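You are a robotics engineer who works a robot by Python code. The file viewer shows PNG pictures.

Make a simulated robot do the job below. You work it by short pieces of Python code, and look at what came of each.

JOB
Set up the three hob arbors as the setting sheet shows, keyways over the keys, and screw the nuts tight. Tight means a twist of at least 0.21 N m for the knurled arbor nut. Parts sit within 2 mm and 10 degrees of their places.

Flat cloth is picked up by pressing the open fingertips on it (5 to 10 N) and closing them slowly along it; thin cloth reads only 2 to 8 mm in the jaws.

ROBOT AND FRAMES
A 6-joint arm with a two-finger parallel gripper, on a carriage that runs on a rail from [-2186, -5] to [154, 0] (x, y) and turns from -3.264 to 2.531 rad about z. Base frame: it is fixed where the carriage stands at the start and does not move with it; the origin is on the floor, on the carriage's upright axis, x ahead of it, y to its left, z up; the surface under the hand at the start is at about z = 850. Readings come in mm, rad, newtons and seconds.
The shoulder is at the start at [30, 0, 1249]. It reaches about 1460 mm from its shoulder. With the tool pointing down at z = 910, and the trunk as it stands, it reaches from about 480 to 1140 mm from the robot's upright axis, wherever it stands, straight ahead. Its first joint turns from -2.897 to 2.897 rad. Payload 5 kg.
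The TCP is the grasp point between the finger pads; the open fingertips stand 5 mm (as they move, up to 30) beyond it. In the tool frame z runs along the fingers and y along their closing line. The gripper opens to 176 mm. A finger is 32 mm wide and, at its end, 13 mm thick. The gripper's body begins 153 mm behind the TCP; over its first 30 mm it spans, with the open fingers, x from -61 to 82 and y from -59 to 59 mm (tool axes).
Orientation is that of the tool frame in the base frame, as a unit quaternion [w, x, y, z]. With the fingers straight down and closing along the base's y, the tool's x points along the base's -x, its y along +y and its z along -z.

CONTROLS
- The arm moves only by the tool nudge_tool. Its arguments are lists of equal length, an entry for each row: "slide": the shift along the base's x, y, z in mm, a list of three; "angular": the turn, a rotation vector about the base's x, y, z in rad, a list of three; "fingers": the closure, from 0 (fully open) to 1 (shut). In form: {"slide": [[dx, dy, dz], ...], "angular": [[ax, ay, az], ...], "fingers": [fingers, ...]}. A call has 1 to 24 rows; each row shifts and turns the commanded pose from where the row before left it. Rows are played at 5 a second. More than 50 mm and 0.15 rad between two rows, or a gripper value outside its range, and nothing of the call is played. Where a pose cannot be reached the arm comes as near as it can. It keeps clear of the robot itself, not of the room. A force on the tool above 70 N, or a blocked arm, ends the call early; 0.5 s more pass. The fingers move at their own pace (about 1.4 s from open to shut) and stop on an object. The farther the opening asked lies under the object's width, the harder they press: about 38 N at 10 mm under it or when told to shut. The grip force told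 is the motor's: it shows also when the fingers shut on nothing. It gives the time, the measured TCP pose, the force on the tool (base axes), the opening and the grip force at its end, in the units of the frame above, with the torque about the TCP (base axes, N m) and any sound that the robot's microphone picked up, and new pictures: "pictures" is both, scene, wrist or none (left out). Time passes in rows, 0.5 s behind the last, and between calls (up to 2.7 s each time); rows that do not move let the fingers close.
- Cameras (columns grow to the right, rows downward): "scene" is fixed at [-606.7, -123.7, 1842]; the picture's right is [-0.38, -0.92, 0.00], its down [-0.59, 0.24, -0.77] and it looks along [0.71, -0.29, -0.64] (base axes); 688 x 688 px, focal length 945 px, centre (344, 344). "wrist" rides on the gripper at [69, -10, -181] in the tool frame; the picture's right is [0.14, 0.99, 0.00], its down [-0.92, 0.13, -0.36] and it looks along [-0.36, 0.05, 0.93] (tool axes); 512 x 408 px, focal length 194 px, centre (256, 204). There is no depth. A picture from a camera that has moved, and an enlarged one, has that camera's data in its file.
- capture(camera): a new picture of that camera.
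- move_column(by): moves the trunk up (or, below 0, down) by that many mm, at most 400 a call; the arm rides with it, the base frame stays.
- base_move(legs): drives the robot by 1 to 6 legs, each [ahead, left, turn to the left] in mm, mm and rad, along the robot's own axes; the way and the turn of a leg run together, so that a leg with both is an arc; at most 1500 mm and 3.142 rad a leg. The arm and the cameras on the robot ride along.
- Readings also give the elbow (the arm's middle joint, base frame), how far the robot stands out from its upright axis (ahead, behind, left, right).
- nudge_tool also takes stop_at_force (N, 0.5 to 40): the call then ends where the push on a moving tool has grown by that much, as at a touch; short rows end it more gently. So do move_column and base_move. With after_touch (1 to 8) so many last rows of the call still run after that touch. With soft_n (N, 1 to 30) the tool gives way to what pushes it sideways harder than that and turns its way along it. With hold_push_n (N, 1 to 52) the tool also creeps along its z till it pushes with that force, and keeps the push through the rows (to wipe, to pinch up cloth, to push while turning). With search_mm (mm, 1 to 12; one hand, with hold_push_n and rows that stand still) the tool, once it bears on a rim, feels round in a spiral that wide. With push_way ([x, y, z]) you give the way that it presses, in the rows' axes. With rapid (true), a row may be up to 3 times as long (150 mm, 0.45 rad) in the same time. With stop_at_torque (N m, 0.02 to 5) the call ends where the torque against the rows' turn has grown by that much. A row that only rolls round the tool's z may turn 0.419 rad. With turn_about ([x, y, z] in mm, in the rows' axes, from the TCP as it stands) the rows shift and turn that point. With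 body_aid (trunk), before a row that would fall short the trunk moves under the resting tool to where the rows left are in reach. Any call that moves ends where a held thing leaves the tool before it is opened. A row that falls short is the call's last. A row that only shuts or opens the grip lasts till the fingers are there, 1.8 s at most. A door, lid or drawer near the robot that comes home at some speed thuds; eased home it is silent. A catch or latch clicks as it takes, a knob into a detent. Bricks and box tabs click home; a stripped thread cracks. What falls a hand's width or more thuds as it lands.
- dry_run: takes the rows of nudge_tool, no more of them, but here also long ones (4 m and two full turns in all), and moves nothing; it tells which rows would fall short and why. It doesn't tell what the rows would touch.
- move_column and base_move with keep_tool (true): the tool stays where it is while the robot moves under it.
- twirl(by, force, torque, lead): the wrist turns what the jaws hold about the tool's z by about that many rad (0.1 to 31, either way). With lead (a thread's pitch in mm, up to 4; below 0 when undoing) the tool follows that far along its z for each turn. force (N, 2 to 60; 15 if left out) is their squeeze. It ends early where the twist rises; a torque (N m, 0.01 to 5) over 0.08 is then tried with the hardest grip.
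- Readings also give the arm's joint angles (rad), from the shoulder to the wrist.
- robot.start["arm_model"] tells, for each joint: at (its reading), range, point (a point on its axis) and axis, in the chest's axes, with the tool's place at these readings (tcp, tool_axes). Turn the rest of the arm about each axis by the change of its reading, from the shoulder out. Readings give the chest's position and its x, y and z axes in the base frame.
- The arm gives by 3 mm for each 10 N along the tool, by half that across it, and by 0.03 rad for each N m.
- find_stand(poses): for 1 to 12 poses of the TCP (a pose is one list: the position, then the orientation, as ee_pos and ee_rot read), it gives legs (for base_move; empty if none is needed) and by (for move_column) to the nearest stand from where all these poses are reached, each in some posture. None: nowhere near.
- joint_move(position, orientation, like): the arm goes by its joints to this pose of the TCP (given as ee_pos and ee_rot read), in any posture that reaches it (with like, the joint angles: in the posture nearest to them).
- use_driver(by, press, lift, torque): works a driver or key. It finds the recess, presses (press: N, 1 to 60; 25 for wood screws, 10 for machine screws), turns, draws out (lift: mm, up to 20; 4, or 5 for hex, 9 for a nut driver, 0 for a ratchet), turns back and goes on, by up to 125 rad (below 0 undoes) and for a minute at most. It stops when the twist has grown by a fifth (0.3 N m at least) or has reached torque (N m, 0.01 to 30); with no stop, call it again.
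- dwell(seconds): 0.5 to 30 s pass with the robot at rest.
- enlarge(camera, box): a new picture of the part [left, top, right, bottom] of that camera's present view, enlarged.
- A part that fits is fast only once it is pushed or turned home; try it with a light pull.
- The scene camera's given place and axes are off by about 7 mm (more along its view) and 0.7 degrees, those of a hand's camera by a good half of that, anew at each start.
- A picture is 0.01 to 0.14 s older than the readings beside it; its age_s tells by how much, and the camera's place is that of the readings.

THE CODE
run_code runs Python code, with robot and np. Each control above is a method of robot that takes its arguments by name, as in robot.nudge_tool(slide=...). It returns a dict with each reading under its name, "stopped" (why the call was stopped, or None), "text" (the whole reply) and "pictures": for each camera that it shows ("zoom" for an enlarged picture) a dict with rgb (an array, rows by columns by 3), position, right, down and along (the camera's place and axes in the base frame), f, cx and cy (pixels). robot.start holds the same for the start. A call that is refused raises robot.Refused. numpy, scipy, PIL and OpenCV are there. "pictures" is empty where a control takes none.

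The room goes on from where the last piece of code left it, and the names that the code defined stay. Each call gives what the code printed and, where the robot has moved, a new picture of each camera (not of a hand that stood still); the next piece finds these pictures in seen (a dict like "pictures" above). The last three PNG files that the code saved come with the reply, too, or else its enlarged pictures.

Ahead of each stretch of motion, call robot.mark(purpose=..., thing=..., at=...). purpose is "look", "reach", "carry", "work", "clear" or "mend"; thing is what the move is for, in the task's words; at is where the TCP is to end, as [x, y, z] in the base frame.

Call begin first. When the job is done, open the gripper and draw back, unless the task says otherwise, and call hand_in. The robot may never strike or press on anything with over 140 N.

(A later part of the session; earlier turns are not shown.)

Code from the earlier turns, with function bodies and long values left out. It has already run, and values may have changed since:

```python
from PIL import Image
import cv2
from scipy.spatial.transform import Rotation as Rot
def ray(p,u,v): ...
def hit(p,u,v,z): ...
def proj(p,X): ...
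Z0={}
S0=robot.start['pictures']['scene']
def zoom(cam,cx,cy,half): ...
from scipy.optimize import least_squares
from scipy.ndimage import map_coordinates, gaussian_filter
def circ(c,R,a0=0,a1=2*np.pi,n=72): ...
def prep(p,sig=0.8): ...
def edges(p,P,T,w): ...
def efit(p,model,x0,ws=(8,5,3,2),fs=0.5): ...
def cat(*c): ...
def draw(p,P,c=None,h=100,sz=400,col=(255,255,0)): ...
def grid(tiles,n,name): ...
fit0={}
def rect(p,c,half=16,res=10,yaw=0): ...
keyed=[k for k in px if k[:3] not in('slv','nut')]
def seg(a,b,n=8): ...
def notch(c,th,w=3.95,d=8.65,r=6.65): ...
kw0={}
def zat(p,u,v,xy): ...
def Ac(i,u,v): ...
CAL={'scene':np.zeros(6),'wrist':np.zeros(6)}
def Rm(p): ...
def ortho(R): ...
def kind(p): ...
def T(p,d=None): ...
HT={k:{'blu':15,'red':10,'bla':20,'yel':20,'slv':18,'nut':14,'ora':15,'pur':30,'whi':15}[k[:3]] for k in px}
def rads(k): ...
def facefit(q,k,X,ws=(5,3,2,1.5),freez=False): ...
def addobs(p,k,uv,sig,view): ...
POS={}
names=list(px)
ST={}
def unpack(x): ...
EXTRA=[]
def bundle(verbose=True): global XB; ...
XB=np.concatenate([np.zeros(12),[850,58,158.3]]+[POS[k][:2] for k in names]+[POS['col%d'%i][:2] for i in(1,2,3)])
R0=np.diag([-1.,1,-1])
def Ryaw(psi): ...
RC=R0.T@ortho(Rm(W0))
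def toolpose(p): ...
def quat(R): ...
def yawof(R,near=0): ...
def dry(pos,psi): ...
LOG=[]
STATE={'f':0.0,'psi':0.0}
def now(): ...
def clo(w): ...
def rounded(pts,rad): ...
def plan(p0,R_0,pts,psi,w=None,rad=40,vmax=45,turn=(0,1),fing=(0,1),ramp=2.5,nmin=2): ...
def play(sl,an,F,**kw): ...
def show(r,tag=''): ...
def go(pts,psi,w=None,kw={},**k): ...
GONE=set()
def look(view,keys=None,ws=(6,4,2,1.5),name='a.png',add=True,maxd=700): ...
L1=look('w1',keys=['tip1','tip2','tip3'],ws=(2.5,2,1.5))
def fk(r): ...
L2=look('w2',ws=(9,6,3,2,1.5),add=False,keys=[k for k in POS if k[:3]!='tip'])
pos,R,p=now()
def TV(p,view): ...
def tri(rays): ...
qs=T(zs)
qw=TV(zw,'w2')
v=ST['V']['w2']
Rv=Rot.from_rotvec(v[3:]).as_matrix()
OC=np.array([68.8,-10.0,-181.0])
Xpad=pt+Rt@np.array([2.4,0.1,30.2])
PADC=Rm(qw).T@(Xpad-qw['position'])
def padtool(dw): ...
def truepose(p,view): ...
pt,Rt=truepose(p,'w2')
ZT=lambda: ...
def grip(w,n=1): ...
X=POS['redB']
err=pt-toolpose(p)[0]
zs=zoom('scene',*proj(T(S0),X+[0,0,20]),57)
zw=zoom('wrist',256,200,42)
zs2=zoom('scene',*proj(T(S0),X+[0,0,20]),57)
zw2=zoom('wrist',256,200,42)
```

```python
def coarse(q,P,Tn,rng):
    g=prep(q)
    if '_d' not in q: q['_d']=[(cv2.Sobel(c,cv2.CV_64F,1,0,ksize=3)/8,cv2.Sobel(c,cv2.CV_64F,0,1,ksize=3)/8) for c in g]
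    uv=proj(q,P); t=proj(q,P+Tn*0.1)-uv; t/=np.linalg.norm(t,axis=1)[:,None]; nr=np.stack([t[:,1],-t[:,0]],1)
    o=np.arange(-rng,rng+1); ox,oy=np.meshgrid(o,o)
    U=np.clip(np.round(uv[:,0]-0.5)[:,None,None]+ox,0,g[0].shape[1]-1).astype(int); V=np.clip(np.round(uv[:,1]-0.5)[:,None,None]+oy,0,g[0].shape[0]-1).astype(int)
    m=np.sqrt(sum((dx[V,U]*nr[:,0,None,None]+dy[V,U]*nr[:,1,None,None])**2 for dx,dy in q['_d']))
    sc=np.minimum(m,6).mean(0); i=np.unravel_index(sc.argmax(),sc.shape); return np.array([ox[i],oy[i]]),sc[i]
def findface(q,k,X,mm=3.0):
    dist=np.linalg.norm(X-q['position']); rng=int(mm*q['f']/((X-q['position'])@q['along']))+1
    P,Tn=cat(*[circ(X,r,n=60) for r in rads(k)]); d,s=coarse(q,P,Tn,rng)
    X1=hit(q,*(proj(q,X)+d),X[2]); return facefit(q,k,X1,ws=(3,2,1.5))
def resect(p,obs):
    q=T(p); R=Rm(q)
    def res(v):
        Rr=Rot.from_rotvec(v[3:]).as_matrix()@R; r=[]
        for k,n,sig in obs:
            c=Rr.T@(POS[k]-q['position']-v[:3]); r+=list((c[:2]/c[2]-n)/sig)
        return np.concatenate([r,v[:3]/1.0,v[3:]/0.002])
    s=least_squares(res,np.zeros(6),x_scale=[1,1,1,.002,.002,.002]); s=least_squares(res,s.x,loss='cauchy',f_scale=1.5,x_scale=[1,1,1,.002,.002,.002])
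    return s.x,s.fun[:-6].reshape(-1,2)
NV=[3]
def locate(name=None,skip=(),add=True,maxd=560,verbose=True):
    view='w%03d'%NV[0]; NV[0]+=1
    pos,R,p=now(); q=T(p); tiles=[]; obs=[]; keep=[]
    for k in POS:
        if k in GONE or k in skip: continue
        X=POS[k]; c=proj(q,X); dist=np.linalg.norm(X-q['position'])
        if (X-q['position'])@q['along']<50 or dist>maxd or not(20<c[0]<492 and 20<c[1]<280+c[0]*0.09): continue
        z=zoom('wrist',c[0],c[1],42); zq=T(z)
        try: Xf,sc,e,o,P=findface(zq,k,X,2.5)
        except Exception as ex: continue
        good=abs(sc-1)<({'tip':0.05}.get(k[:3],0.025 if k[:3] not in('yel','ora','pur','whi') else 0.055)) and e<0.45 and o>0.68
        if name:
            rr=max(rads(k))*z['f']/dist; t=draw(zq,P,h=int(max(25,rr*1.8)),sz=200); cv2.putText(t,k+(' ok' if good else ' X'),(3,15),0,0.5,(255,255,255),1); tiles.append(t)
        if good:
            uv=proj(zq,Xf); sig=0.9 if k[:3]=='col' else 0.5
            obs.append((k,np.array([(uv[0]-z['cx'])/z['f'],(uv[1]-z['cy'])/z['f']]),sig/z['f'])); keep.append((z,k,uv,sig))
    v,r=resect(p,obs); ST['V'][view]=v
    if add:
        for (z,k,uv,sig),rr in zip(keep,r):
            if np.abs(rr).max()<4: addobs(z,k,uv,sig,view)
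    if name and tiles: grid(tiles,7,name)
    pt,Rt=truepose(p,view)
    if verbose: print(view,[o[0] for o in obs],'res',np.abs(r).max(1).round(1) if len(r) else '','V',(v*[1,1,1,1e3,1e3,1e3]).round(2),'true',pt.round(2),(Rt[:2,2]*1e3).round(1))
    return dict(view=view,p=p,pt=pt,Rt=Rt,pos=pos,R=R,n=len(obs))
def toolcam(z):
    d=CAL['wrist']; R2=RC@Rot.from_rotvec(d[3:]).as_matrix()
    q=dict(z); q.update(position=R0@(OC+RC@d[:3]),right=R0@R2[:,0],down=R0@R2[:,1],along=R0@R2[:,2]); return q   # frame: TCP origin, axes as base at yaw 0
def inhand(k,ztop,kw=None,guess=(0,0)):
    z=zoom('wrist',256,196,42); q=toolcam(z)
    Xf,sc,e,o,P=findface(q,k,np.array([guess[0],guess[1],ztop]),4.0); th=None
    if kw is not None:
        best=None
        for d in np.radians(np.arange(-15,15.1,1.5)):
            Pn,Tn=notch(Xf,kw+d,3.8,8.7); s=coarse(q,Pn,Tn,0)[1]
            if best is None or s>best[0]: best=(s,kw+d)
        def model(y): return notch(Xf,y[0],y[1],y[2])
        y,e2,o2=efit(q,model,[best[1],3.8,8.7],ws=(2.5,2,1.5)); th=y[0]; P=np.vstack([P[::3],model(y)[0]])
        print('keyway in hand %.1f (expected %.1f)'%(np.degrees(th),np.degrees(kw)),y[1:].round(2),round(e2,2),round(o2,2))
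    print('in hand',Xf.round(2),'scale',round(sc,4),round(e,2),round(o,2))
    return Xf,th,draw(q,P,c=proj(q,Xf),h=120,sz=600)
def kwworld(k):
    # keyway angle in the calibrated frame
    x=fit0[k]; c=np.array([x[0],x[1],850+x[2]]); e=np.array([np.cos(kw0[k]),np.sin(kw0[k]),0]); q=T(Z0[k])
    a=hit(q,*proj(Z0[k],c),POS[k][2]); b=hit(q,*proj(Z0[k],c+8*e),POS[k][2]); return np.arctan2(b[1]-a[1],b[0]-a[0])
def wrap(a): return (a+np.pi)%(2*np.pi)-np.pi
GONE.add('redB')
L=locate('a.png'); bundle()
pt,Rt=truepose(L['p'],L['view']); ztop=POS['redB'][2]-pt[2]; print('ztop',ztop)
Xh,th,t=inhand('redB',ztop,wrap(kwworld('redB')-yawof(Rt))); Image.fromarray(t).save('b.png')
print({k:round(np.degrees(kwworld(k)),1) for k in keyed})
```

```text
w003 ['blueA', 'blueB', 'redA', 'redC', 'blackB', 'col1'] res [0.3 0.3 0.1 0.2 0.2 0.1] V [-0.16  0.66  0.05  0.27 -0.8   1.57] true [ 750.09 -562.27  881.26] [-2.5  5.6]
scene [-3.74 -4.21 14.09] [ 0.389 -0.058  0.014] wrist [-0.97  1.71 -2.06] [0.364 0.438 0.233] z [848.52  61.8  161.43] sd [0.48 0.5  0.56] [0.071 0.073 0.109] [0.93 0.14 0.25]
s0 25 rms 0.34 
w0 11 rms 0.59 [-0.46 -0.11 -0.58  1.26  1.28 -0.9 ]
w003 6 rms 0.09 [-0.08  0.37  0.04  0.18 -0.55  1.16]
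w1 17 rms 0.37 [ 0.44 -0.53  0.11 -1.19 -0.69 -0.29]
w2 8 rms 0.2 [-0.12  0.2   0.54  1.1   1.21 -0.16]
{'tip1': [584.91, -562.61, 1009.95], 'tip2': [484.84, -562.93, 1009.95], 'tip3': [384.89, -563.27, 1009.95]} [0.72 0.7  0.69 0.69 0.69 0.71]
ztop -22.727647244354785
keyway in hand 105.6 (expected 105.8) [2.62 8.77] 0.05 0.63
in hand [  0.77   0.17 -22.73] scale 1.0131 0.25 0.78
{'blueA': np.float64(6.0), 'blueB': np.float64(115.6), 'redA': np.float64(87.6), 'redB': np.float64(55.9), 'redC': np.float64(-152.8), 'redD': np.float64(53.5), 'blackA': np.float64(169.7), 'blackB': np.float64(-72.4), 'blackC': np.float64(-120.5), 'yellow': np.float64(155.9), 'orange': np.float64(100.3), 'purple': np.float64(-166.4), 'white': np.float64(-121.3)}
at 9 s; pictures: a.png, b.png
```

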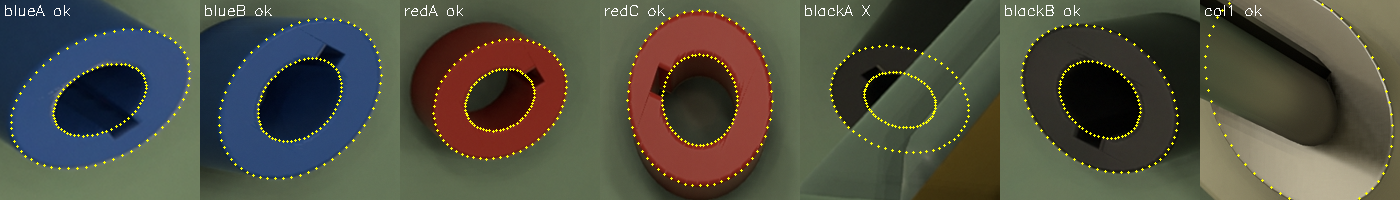

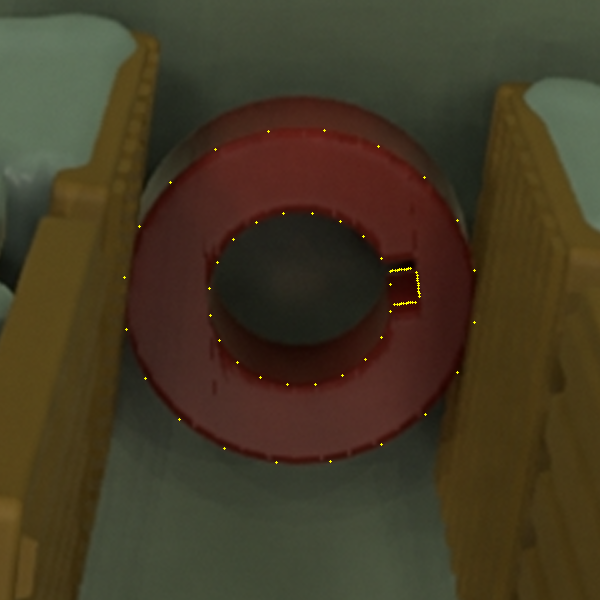

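```python
def KEY(): d=POS['tip1']-POS['tip3']; return np.arctan2(d[1],d[0])+np.pi/2
def Rz(a): return Rot.from_rotvec([0,0,a]).as_matrix()
HOLD=dict(k='redB',X=Xh,th=np.radians(105.8))
def hover(i,gap=5):
    psi=KEY()-HOLD['th'] if HOLD.get('th') is not None else HOLD['psi']
    psi=psi+2*np.pi*np.round((HOLD.get('near',STATE['psi'])-psi)/(2*np.pi))
    tip=POS['tip%d'%i]; b=HOLD['X']-[0,0,HT[HOLD['k']]]
    return tip+[0,0,gap]-Rz(psi)@b,psi
tgt,psi=hover(1); pos=now()[0]
robot.mark(purpose='carry',thing='red spacer onto arbor 1',at=[585,-563,943])
r=go([[pos[0],pos[1],tgt[2]+22],tgt+[0,0,22],tgt],psi,rad=[(150,75),(45,20)],turn=(0.1,0.85))
L=locate('a.png')
def check(i,L):
    k=HOLD['k']; Xh,th,t=inhand(k,HOLD['X'][2],HOLD.get('th'),HOLD['X'][:2])
    top=L['pt']+L['Rt']@R0@Xh; bot=L['pt']+L['Rt']@R0@(Xh-[0,0,HT[k]]); tip=POS['tip%d'%i]
    zs=zoom('scene',*proj(T(S0),top),57); qs=T(zs)
    P=cat(circ(top,rads(k)[0],n=40),circ(top,rads(k)[1],n=24),circ(tip,2.95,n=16))[0]
    t2=draw(qs,P,c=proj(qs,top),h=100,sz=600)
    print('bottom-tip',(bot-tip).round(2)); return bot-tip,np.hstack([t,t2])
d,t=check(1,L); Image.fromarray(t).save('b.png')
```

```text
go[10] t 11.1 pos [ 584.34 -561.55 1048.33] ee [584.6, -561.1, 1046.9] psi -16.07 tilt [3.6 2.1] F [-0.1, -0.5, 0.2] M [0.02, -0.01, 0.01] w 26.0 g 35.7 stop None []
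w004 ['redC', 'redD', 'yellow', 'col1', 'col2', 'tip2', 'col3'] res [1.2 0.5 0.8 0.5 0.1 0.2 0.4] V [ 0.18  0.15 -0.81  1.61 -0.15  1.45] true [ 584.55 -561.01 1047.52] [3.8 3.7]
keyway in hand 101.4 (expected 105.8) [3.2  8.84] 0.23 0.97
in hand [  0.73   0.16 -22.73] scale 1.0118 0.23 0.82
bottom-tip [0.51 1.66 4.85]
at 11 s; pictures: scene, wrist, a.png, b.png
```

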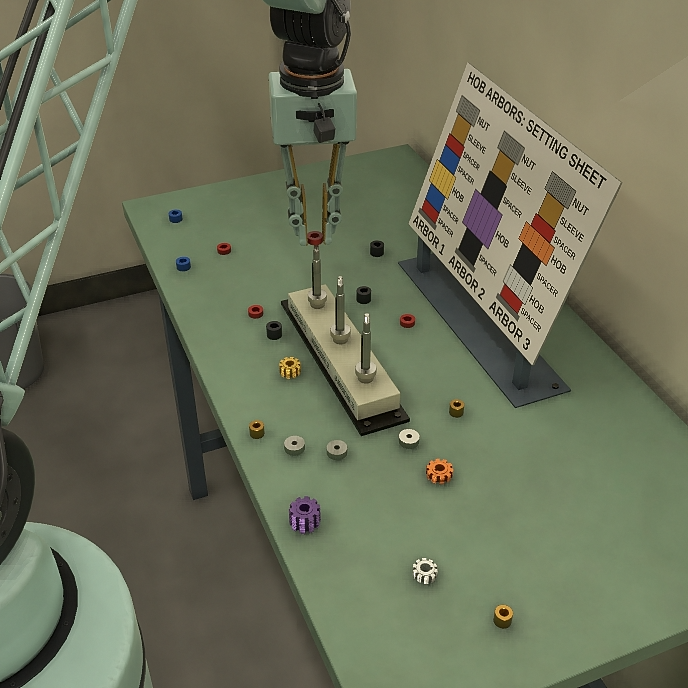

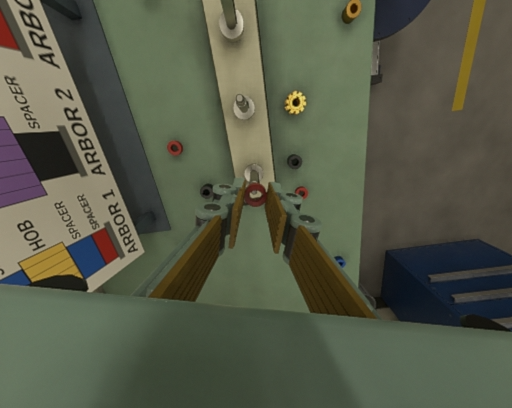

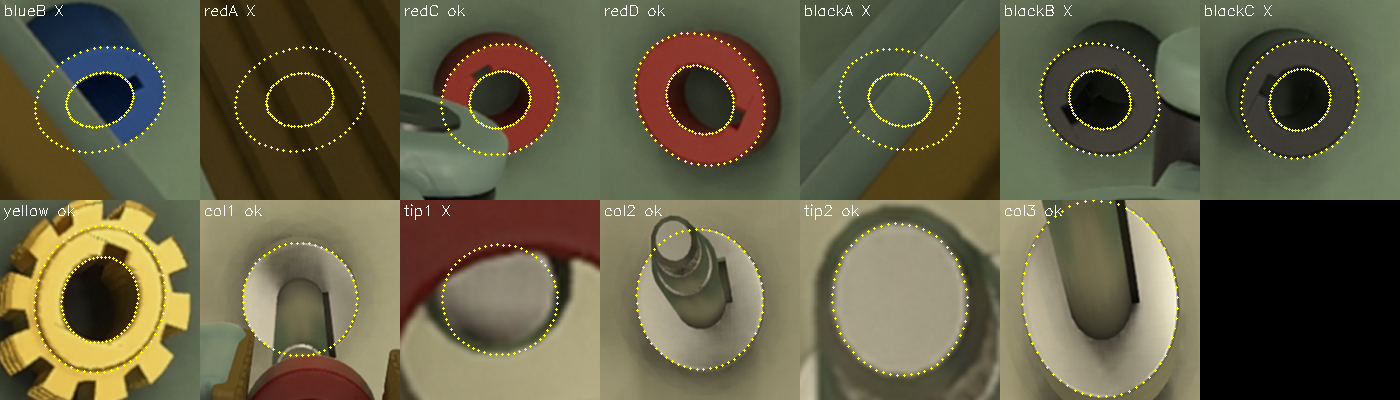

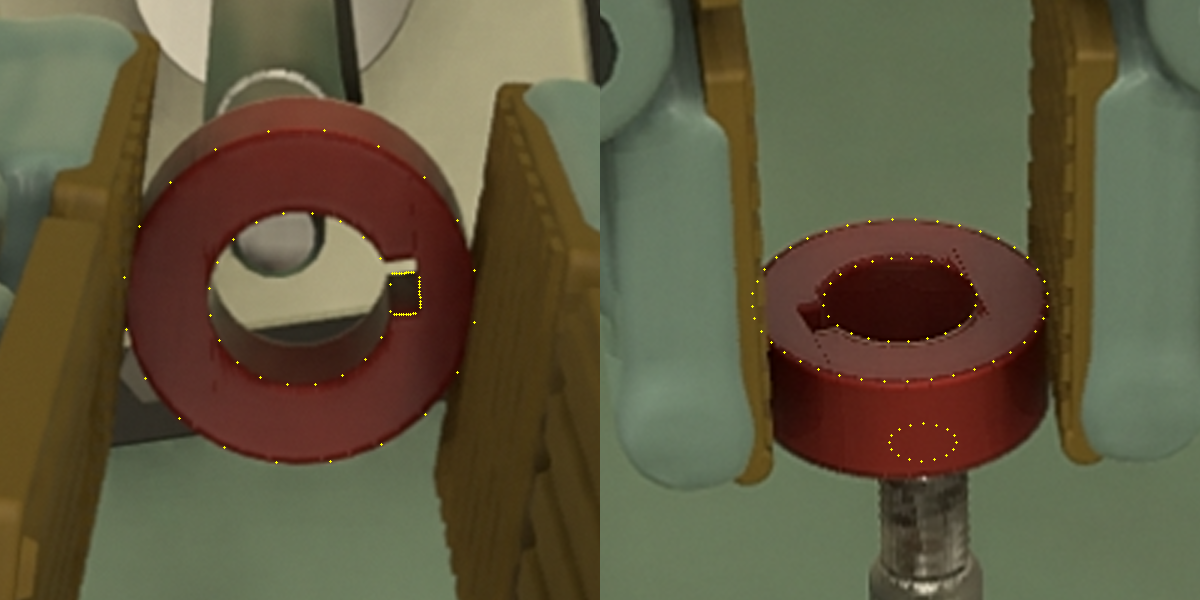

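```python
def descend(d,depth,dpsi=0,force=10,over=1.5):
    # d: bottom minus tip; depth: seat below the tip
    tot=d[2]+depth+over; sl=[[-d[0]*0.6,-d[1]*0.6,-2.0],[-d[0]*0.4,-d[1]*0.4,-2.5]]; an=[[0,0,dpsi*0.6],[0,0,dpsi*0.4]]
    rest=tot-4.5-6; n=max(1,int(np.ceil(rest/10)))
    sl+=[[0,0,-rest/n]]*n+[[0,0,-2.5],[0,0,-2],[0,0,-1.5]]; an+=[[0,0,0]]*(n+3)
    z0=now()[0][2]
    r=play(np.array(sl),np.array(an),[STATE['f']]*len(sl),stop_at_force=force); show(r,'descend')
    left=d[2]+depth-(z0-LOG[-1][1][2]); print('left to seat %.2f'%left); return r,left
def seatdepth(i,h): return POS['tip%d'%i][2]-POS['col%d'%i][2]-h
def snap(i,name='a.png',z=60):
    X=POS['col%d'%i]+[0,0,z]; zs=zoom('scene',*proj(T(S0),X),57); zw=zoom('wrist',256,200,42)
    Image.fromarray(np.hstack([zs['rgb'],cv2.resize(zw['rgb'],(863,688),interpolation=cv2.INTER_CUBIC)])).save(name)
r,left=descend(d,seatdepth(1,0),dpsi=np.radians(0.6))
print(r['text']); snap(1)
```

```text
descend t 16.2 pos [ 584.23 -563.33  943.26] ee [584.1, -563.8, 943.8] psi -15.29 tilt [1.3 3.1] F [-1.4, 4.4, 3.1] M [0.11, 0.08, 0.02] w 26.0 g 35.6 stop None []
left to seat -0.59
clock: 16.2
ee_pos: [584.1, -563.8, 943.8]
ee_rot: [0.001, 0.132, 0.991, 0.002]
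ft_force: [-1.4, 4.4, 3.1]
moment: [0.11, 0.08, 0.02]
gripper_width: 26.0
finger_force: 35.6
joint angles: [0.796, 0.827, 0.0, 1.77, 0.009, 0.546, -0.539]
elbow: [386.3, -363.7, 1657.7]
joints allow a turn about the tool's z of: [3.491, -2.443]
trunk travel left (down, up): [-216.0, 134.0]
robot x, y, heading: [0.2, -1.3, -0.002]
stands out: [655.0, 2416.0, 324.0, 637.0]
chest position: [-0.2, 0.9, 1249.3]
chest axes: [[1.0, 0.0, 0.0001], [0.0, 1.0, -0.0002], [-0.0001, 0.0002, 1.0]]
at 16 s; pictures: scene, wrist, a.png
```

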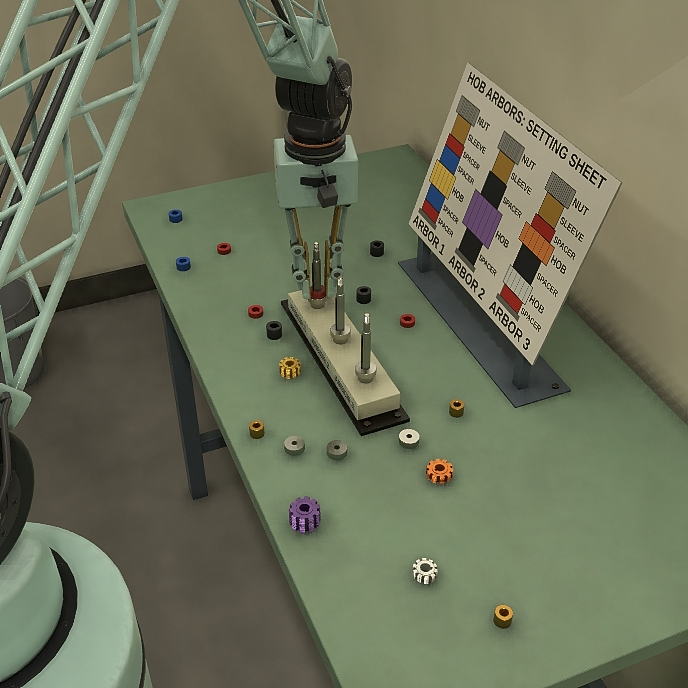

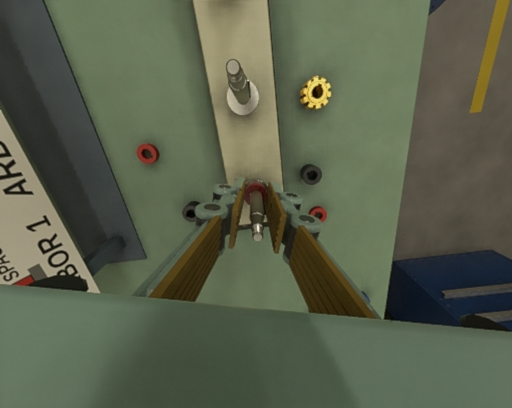

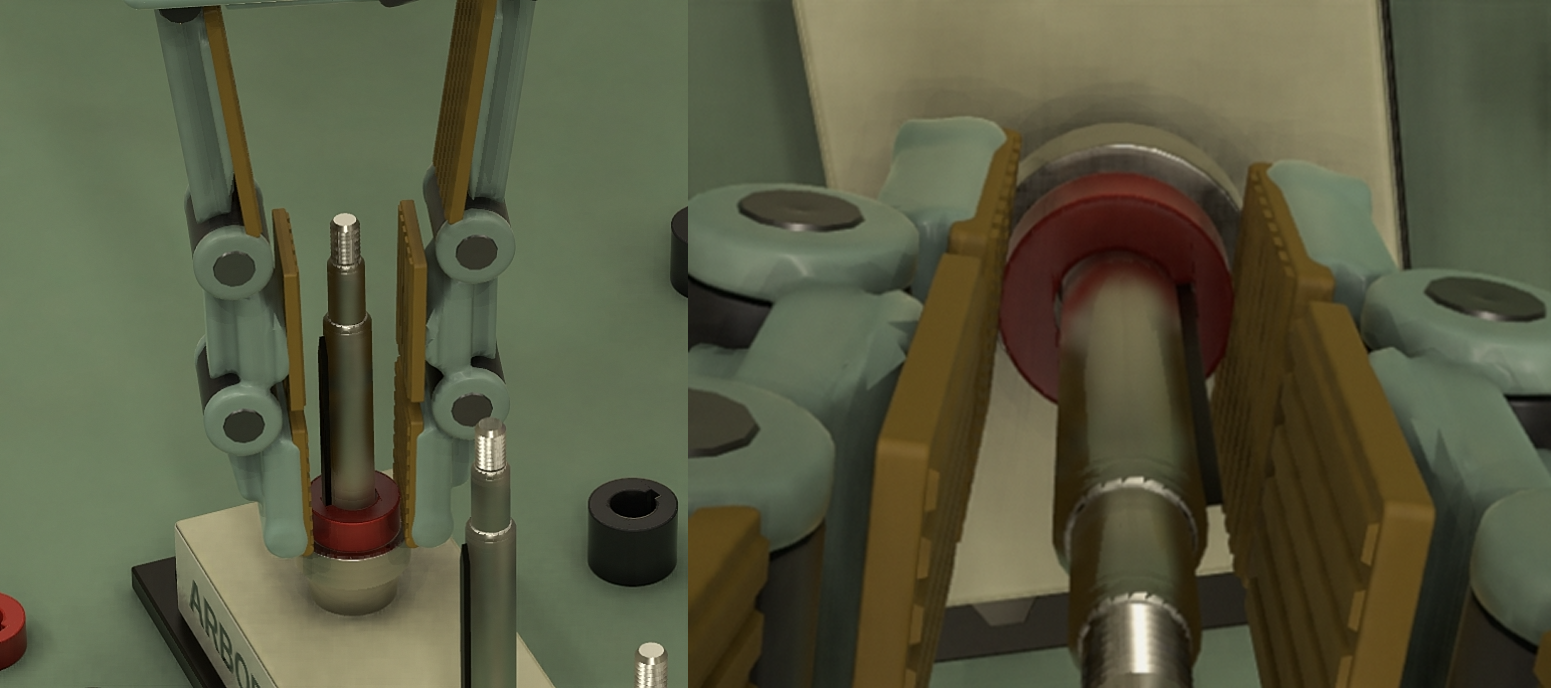

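```python
zq=TV(L1['tip1'][0],'w1'); zq.update(f=193.8,cx=256,cy=204); qs=T(S0)
Cn,e=tri([(qs['position'],ray(qs,530,363)),(zq['position'],ray(zq,122,124))]); print(Cn,e)
def hitx(q,u,v,ax,val): d=ray(q,u,v); return q['position']+d*(val-q['position'][ax])/d[ax]
Cf=hit(qs,409,224,Cn[2]); Tn_=hitx(qs,621,183,0,Cn[0]); Tf=hit(qs,468,63,Tn_[2]); print(Cf,Tn_,Tf)
RADO={'blu':13,'red':13,'bla':13,'slv':11,'nut':15,'yel':17,'ora':19,'pur':21.5,'whi':16}
STACK={1:['redB'],2:[],3:[]}
def sh(i): return sum(HT[k] for k in STACK[i])
def handpts(w):
    P=[]
    for s in(-1,1):
        for x in(-16,-8,0,8,16):
            for z in np.arange(30,-56,-7.): P+=[[x,s*w/2,z],[x,s*(w/2+13),z]]
        for x in(-21,-10,0,10,21):
            for (yc,zc) in((w/2+18,-14.8),(w/2+21,-61)):
                for a in np.arange(0,6.28,0.785): P.append([x,s*(yc+13*np.cos(a)),zc+13*np.sin(a)])
            for t in np.linspace(0,1,6): P.append([x,s*((w/2+34)*(1-t)+59*t),-61-92*t])
    for x in np.linspace(-61,82,8):
        for y in np.linspace(-59,59,7):
            for z in(-153,-200,-250): P.append([x,y,z])
    for y in(-35,-10,15):
        for z in(-165,-200,-240): P.append([110,y,z])
    return np.array(P,float)
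def dcyl(P,c,r,z0,z1):
    dr=np.hypot(P[:,0]-c[0],P[:,1]-c[1])-r; dz=np.maximum(z0-P[:,2],P[:,2]-z1)
    return (np.hypot(np.maximum(dr,0),np.maximum(dz,0))+np.minimum(np.maximum(dr,dz),0)).min()
def dbox(P,lo,hi):
    d=np.maximum(np.array(lo)-P,P-np.array(hi)); return (np.linalg.norm(np.maximum(d,0),axis=1)+np.minimum(d.max(1),0)).min()
def clear(P,an,F,psi0,held=None,skip=(),w0=None):
    psis=psi0+np.concatenate([[0],np.cumsum(np.array(an)[:,2])]); ws=176*(1-np.concatenate([[F[0]],F])); out={}
    zt=ZT(); ex=(Cf-Cn)/np.linalg.norm(Cf-Cn); ey=(Tn_-Cn); ey=ey-ex*(ey@ex); Hs=np.linalg.norm(ey); ey/=Hs; Bs=np.stack([ex,ey,np.cross(ex,ey)],1)
    for t in np.arange(0,len(P)-1+1e-6,0.2):
        i=min(int(t),len(P)-2); a=t-i; p=P[i]*(1-a)+P[i+1]*a; ps=psis[i]*(1-a)+psis[i+1]*a; w=ws[i]*(1-a)+ws[i+1]*a if held is None else 2*RADO[held['k'][:3]]
        Q=p+handpts(w)@Ryaw(ps).T
        if held is not None: Q=np.vstack([Q,p+circ(held['X']-[0,0,HT[held['k']]],w/2,n=16)[0]@Rz(ps).T,p+(held['X']-[0,0,HT[held['k']]])@Rz(ps).T])
        d={}
        for k in names:
            if k not in GONE and k not in skip: d[k]=dcyl(Q,POS[k],RADO[k[:3]],zt,POS[k][2])
        for j in(1,2,3):
            c=POS['col%d'%j]; z=c[2]; dd=[dcyl(Q,c,16,zt,z),dcyl(Q,c,8.3,z,z+70),dcyl(Q,c,5,z,z+100)]
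            for k in STACK[j]: dd.append(dcyl(Q,c,RADO[k[:3]],z,z+HT[k])); z+=HT[k]
            d['arb%d'%j]=min(dd)
        c=POS['col2']; d['block']=min(dbox(Q,[c[0]-151,c[1]-36,zt],[c[0]+151,c[1]+36,zt+38]),dbox(Q,[c[0]-176,c[1]-41,zt],[c[0]+176,c[1]+41,zt+11]))
        d['sheet']=min(dbox((Q-Cn)@Bs,[0,0,-4],[np.linalg.norm(Cf-Cn),Hs,4]),dbox(Q,[275,-865,zt],[697,-760,zt+5]))
        for k,v in d.items():
            if k not in out or v<out[k][0]: out[k]=(round(float(v),1),round(t,1))
    return {k:v for k,v in sorted(out.items(),key=lambda a:a[1][0]) if v[0]<35}
def plan_pick(k,psi,tips,wrel,wopen=None,rin=90,rout=70,ztop=1085,start=None):
    pos,R,p=now() if start is None else start; X=POS[k]; tgt=np.array([X[0],X[1],ZT()+30+tips]); wopen=wopen or 2*RADO[k[:3]]+18
    f0=STATE['f']; STATE['f']=clo(wrel)
    sl,an,F,P=plan(pos,R,[[pos[0],pos[1],ztop],[X[0],X[1],ztop],tgt],psi,wopen,rad=[(32,rout),(rin,150)],turn=(0.0,1.0),fing=(0.3,0.7),vmax=46,ramp=2.8)
    # turn only between leaving the arbor and the last stretch down
    C=np.concatenate([[0],np.cumsum(np.linalg.norm(sl,axis=1))]); Ltot=C[-1]; u0=max(0,(1035-pos[2]))/Ltot; u1=1-35/Ltot
    sl,an,F,P=plan(pos,R,[[pos[0],pos[1],ztop],[X[0],X[1],ztop],tgt],psi,wopen,rad=[(32,rout),(rin,150)],turn=(u0,u1),fing=(u0,0.75),vmax=46,ramp=2.8)
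    STATE['f']=f0
    print(len(sl),'rows',clear(P,an,F,STATE['psi']))
    return np.vstack([[0,0,0],sl]),np.vstack([[0,0,0],an]),np.concatenate([[clo(wrel)],F]),tgt
PL=plan_pick('blueB',np.radians(-5),3.5,42)
```

```text
[ 278.21290722 -777.28314731  931.94732921] [np.float64(2.08), np.float64(2.08)]
[ 691.09550131 -779.21189128  931.94732921] [ 278.21290722 -877.01993335 1211.62029874] [ 698.91948308 -876.003842   1211.62029874]
16 rows {'arb1': (5.1, np.float64(0.0)), 'blueB': (9.0, np.float64(16.0)), 'block': (26.7, np.float64(0.0))}
at 16 s; pictures: none, as the robot has not moved
```

```python
def inhand(k,ztop,kw=None,guess=(0,0)):
    z=zoom('wrist',256,196,42); q=toolcam(z)
    Xf,sc,e,o,P=findface(q,k,np.array([guess[0],guess[1],ztop]),4.0); th=None
    if kw is not None:
        g=prep(q); ds=np.radians(np.arange(-20,20.1,0.25)); S=[]
        for d in ds:
            Pn,Tn=notch(Xf,kw+d,4.1,8.8); Pn=Pn[:20];Tn=Tn[:20]
            uv=proj(q,Pn); t=proj(q,Pn+Tn*0.1)-uv; t/=np.linalg.norm(t,axis=1)[:,None]; nr=np.stack([t[:,1],-t[:,0]],1)
            a=uv+nr*1.0-0.5; b=uv-nr*1.0-0.5
            m=np.sqrt(sum((map_coordinates(c,[a[:,1],a[:,0]],order=1)-map_coordinates(c,[b[:,1],b[:,0]],order=1))**2 for c in g))
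            S.append(np.sqrt(m[:10].mean()*m[10:].mean()))
        S=gaussian_filter(np.array(S),2); th=kw+ds[S.argmax()]; P=np.vstack([P[::3],notch(Xf,th,4.1,8.8)[0][::2]])
        print('keyway in hand %.1f (expected %.1f) score %.1f / %.1f'%(np.degrees(th),np.degrees(kw),S.max(),np.median(S)))
    print('in hand',Xf.round(2),'scale',round(sc,4),round(e,2),round(o,2))
    return Xf,th,draw(q,P,c=proj(q,Xf),h=130,sz=600)
def do_pick(k,PL,thing,prev):
    sl,an,F,tgt=PL
    robot.mark(purpose='clear',thing=prev,at=[round(float(v)) for v in now()[0]+[0,0,100]])
    r=play(sl[:1],an[:1],F[:1]); show(r,'open')
    robot.mark(purpose='reach',thing=thing,at=[round(float(v)) for v in tgt])
    r=play(sl[1:],an[1:],F[1:]); show(r,'reach')
    if r['stopped']: return None
    return do_grip(k)
def do_grip(k):
    L=locate(skip=[k]); off=L['Rt'].T@(POS[k]-L['pt']); tips=L['pt'][2]-30-ZT(); print('part in tool',off.round(2),'tips above table %.1f'%tips)
    if abs(off[0])>3.5 or abs(off[1])>3.5 or tips<0.7 or tips>HT[k]-5: print('OFF, not gripping'); return None
    r=grip(2*RADO[k[:3]]-12); GONE.add(k)
    L2=locate(add=False,verbose=False); ztop=POS[k][2]-L2['pt'][2]
    kw=wrap(kwworld(k)-yawof(L2['Rt'])) if k in keyed else None
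    Xh,th,t=inhand(k,ztop,kw); Image.fromarray(t).save('b.png')
    HOLD.clear(); HOLD.update(k=k,X=Xh,th=kw,thm=th); return r
r=do_pick('blueB',PL,'blue spacer for arbor 1','red spacer on arbor 1')
Image.fromarray(zoom('scene',317,275,57)['rgb']).save('a.png')
```

```text
open t 17.4 pos [ 583.04 -563.02  942.79] ee [584.2, -563.9, 943.9] psi -15.28 tilt [-1.4  1.5] F [0.4, 0.1, -0.8] M [0.01, 0.01, -0.01] w 41.7 g 0.1 stop None []
reach t 21.0 pos [ 831.93 -396.73  880.95] ee [831.4, -397.7, 880.7] psi -4.99 tilt [3.5 1. ] F [-0.1, 1.3, -0.6] M [-0.05, -0.03, 0.01] w 43.4 g 0.0 stop None []
w005 [] res  V [0. 0. 0. 0. 0. 0.] true [ 831.93 -396.73  880.95] [3.5 1. ]
part in tool [-1.26  0.68 17.43] tips above table 2.4
grip t 22.0 pos [ 831.57 -397.1   881.1 ] ee [831.0, -398.1, 880.9] psi -4.98 tilt [4.2 0.6] F [-0.8, 0.0, 0.3] M [0.0, -0.02, 0.0] w 25.1 g 37.6 stop None []
keyway in hand 120.0 (expected 120.5) score 18.0 / 3.2
in hand [  1.75   0.3  -17.35] scale 1.0141 0.28 0.72
at 22 s; pictures: scene, wrist, b.png, a.png
```

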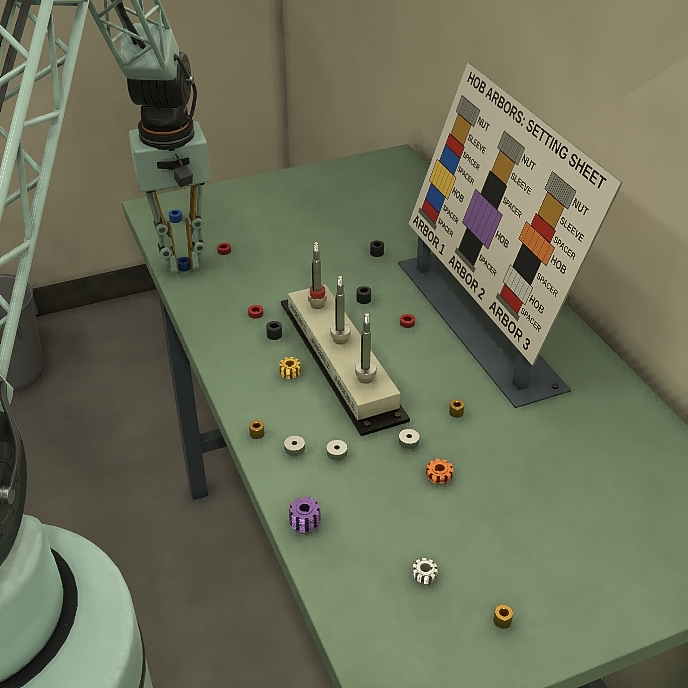

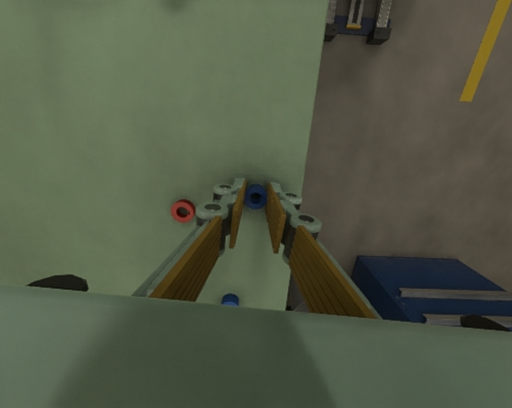

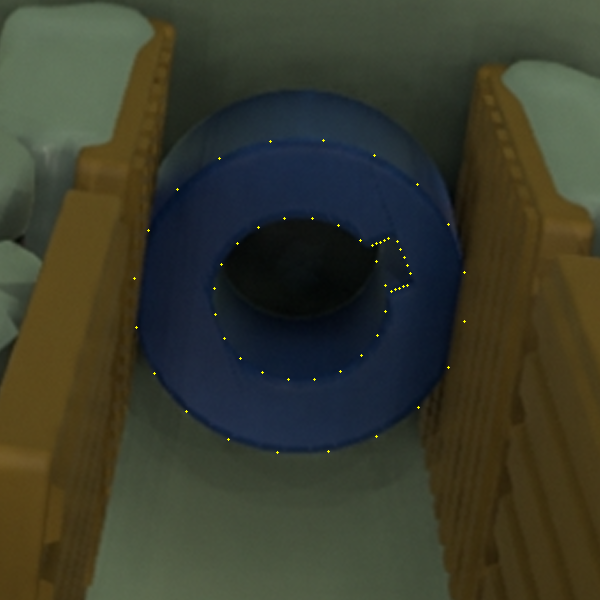

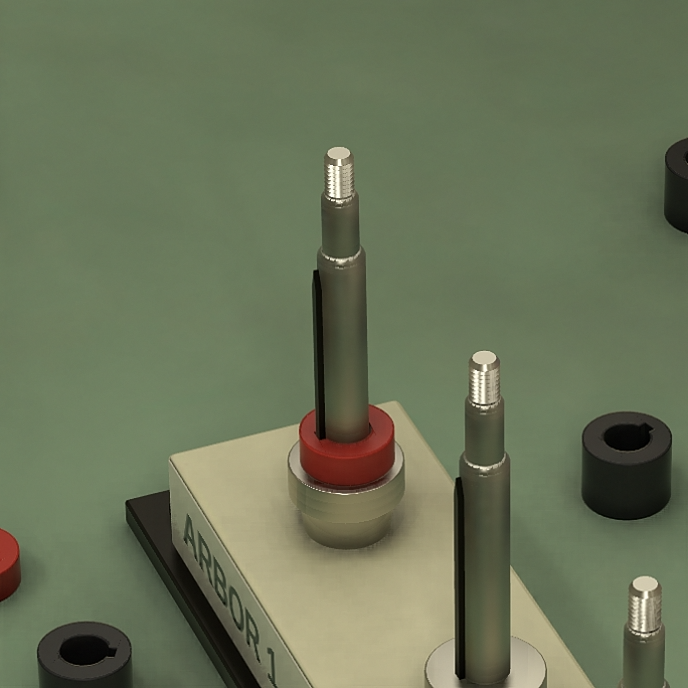

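```python
def carry(i,thing,near=None,gap=5,rin=(150,75),rout=(50,22),dz=24):
    if near is not None: HOLD['near']=np.radians(near)
    tgt,psi=hover(i,gap); pos,R,p=now()
    pts=[[pos[0],pos[1],tgt[2]+dz],tgt+[0,0,dz],tgt]
    sl,an,F,P=plan(pos,R,pts,psi,rad=[rin,rout],turn=(0.06,0.92),vmax=44,ramp=2.8)
    cl=clear(P,an,F,STATE['psi'],held=HOLD); print(len(sl),'rows',cl)
    bad=[k for k,v in cl.items() if v[0]<(7 if not(k=='arb%d'%i and v[1]>len(sl)-2) else 3.5)]
    if bad: print('TOO CLOSE',bad); return None
    robot.mark(purpose='carry',thing=thing,at=[round(float(v)) for v in tgt-[0,0,gap+seatdepth(i,sh(i))]])
    r=play(sl,an,F); show(r,'carry')
    if r['stopped']: return None
    return aim(i)
def aim(i):
    L=locate('a.png',skip=['tip%d'%i]); d,t=check(i,L); Image.fromarray(t).save('b.png'); HOLD['L']=L
    HOLD['dpsi']=wrap(KEY()-HOLD['th']-yawof(L['Rt'])) if HOLD.get('th') is not None else 0
    print('dpsi %.2f'%np.degrees(HOLD['dpsi'])); return d
def edges(p,P,T,w):
    g=prep(p); uv=proj(p,P); t=proj(p,P+T*0.1)-uv; t/=np.linalg.norm(t,axis=1)[:,None]; nrm=np.stack([t[:,1],-t[:,0]],1)
    s=np.arange(-w,w+0.01,0.25); prof=0
    for o in(-1,0,1):
        Q=uv[:,None,:]+nrm[:,None,:]*s[None,:,None]+t[:,None,:]*o-0.5
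        prof=prof+np.stack([map_coordinates(c,[Q[...,1],Q[...,0]],order=1,mode='nearest') for c in g],-1)/3
    d=gaussian_filter(np.linalg.norm(np.gradient(prof,0.25,axis=1),axis=-1),(0,2))
    i=d.argmax(1); st=d.max(1); ok=(i>0)&(i<len(s)-1)&(st>1.3)
    return uv+nrm*s[i][:,None],nrm,ok,st
d=carry(1,'blue spacer onto arbor 1')
```

```text
14 rows {'arb1': (4.6, np.float64(14.0))}
carry t 25.4 pos [ 584.17 -562.85 1047.88] ee [585.9, -562.5, 1048.2] psi -30.04 tilt [-0.5 -0.3] F [0.9, -0.2, -1.8] M [0.01, 0.04, -0.02] w 25.1 g 37.6 stop None []
w007 ['redC', 'redD', 'yellow', 'slvB', 'col1', 'col2', 'tip2', 'col3'] res [0.7 0.2 1.2 0.2 0.8 0.  0.2 0.2] V [ 0.54  1.11 -0.49  0.37 -0.3   0.6 ] true [ 584.78 -561.64 1047.4 ] [-0.2  0. ]
keyway in hand 120.3 (expected 120.5) score 27.0 / 4.0
in hand [  1.71   0.25 -17.35] scale 1.0134 0.23 0.73
bottom-tip [1.47 0.33 5.1 ]
dpsi -0.34
at 25 s; pictures: scene, wrist, a.png, b.png
```

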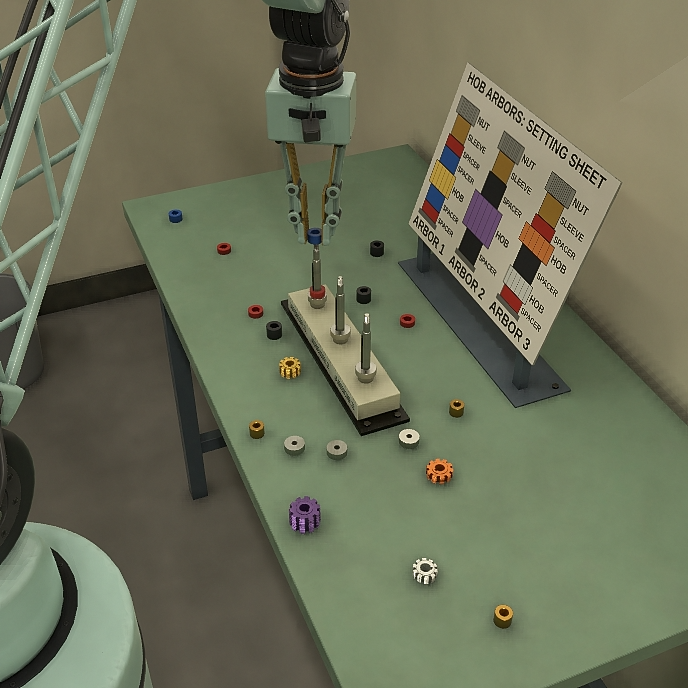

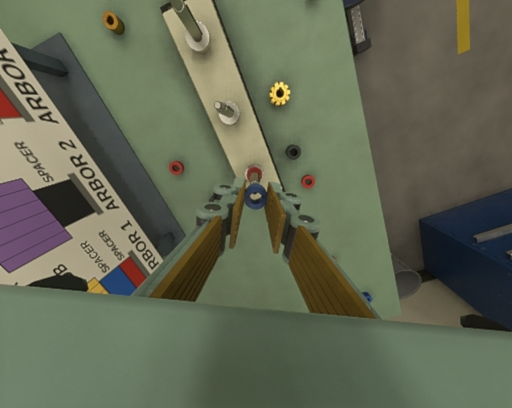

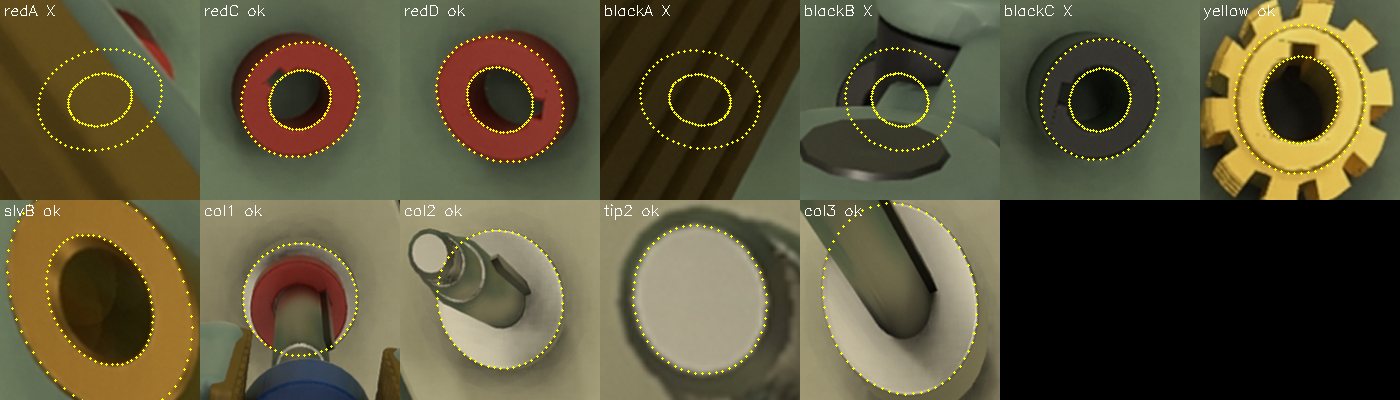

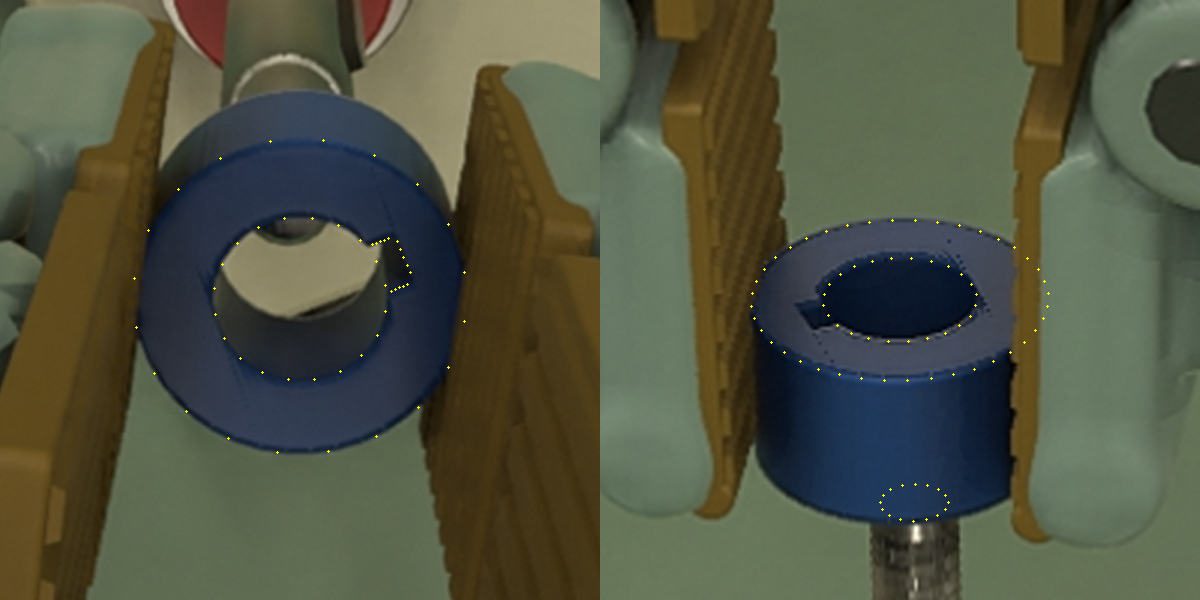

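```python
def seat(i,d,**k):
    r,left=descend(d,seatdepth(i,sh(i)),dpsi=HOLD['dpsi'],**k)
    ok=left<1.3
    if ok: STACK[i].append(HOLD['k'])
    snap(i); print('SEATED' if ok else 'NOT SEATED'); return ok
ok=seat(1,d)
tiles=[]
for k in('yellow','purple','white','orange'):
    t=rect(T(Z0[k]),POS[k]-[0,0,1],half=24,res=10).copy()
    for a in range(0,360,18):
        th=kwworld(k)+np.radians(a); c=(240+235*np.cos(th),240-235*np.sin(th)); c0=(240+130*np.cos(th),240-130*np.sin(th))
        cv2.line(t,(int(c0[0]),int(c0[1])),(int(c[0]),int(c[1])),(255,0,0) if a%36==0 else (0,0,255),1)
    tiles.append(t)
grid(tiles,2,'b.png')
```

```text
descend t 30.0 pos [ 582.86 -561.27  952.74] ee [583.1, -562.6, 952.3] psi -30.48 tilt [ 1.1 -2.7] F [0.3, -0.6, 4.6] M [0.03, -0.11, 0.01] w 25.1 g 37.8 stop None []
left to seat -0.41
SEATED
at 30 s; pictures: scene, wrist, a.png, b.png
```

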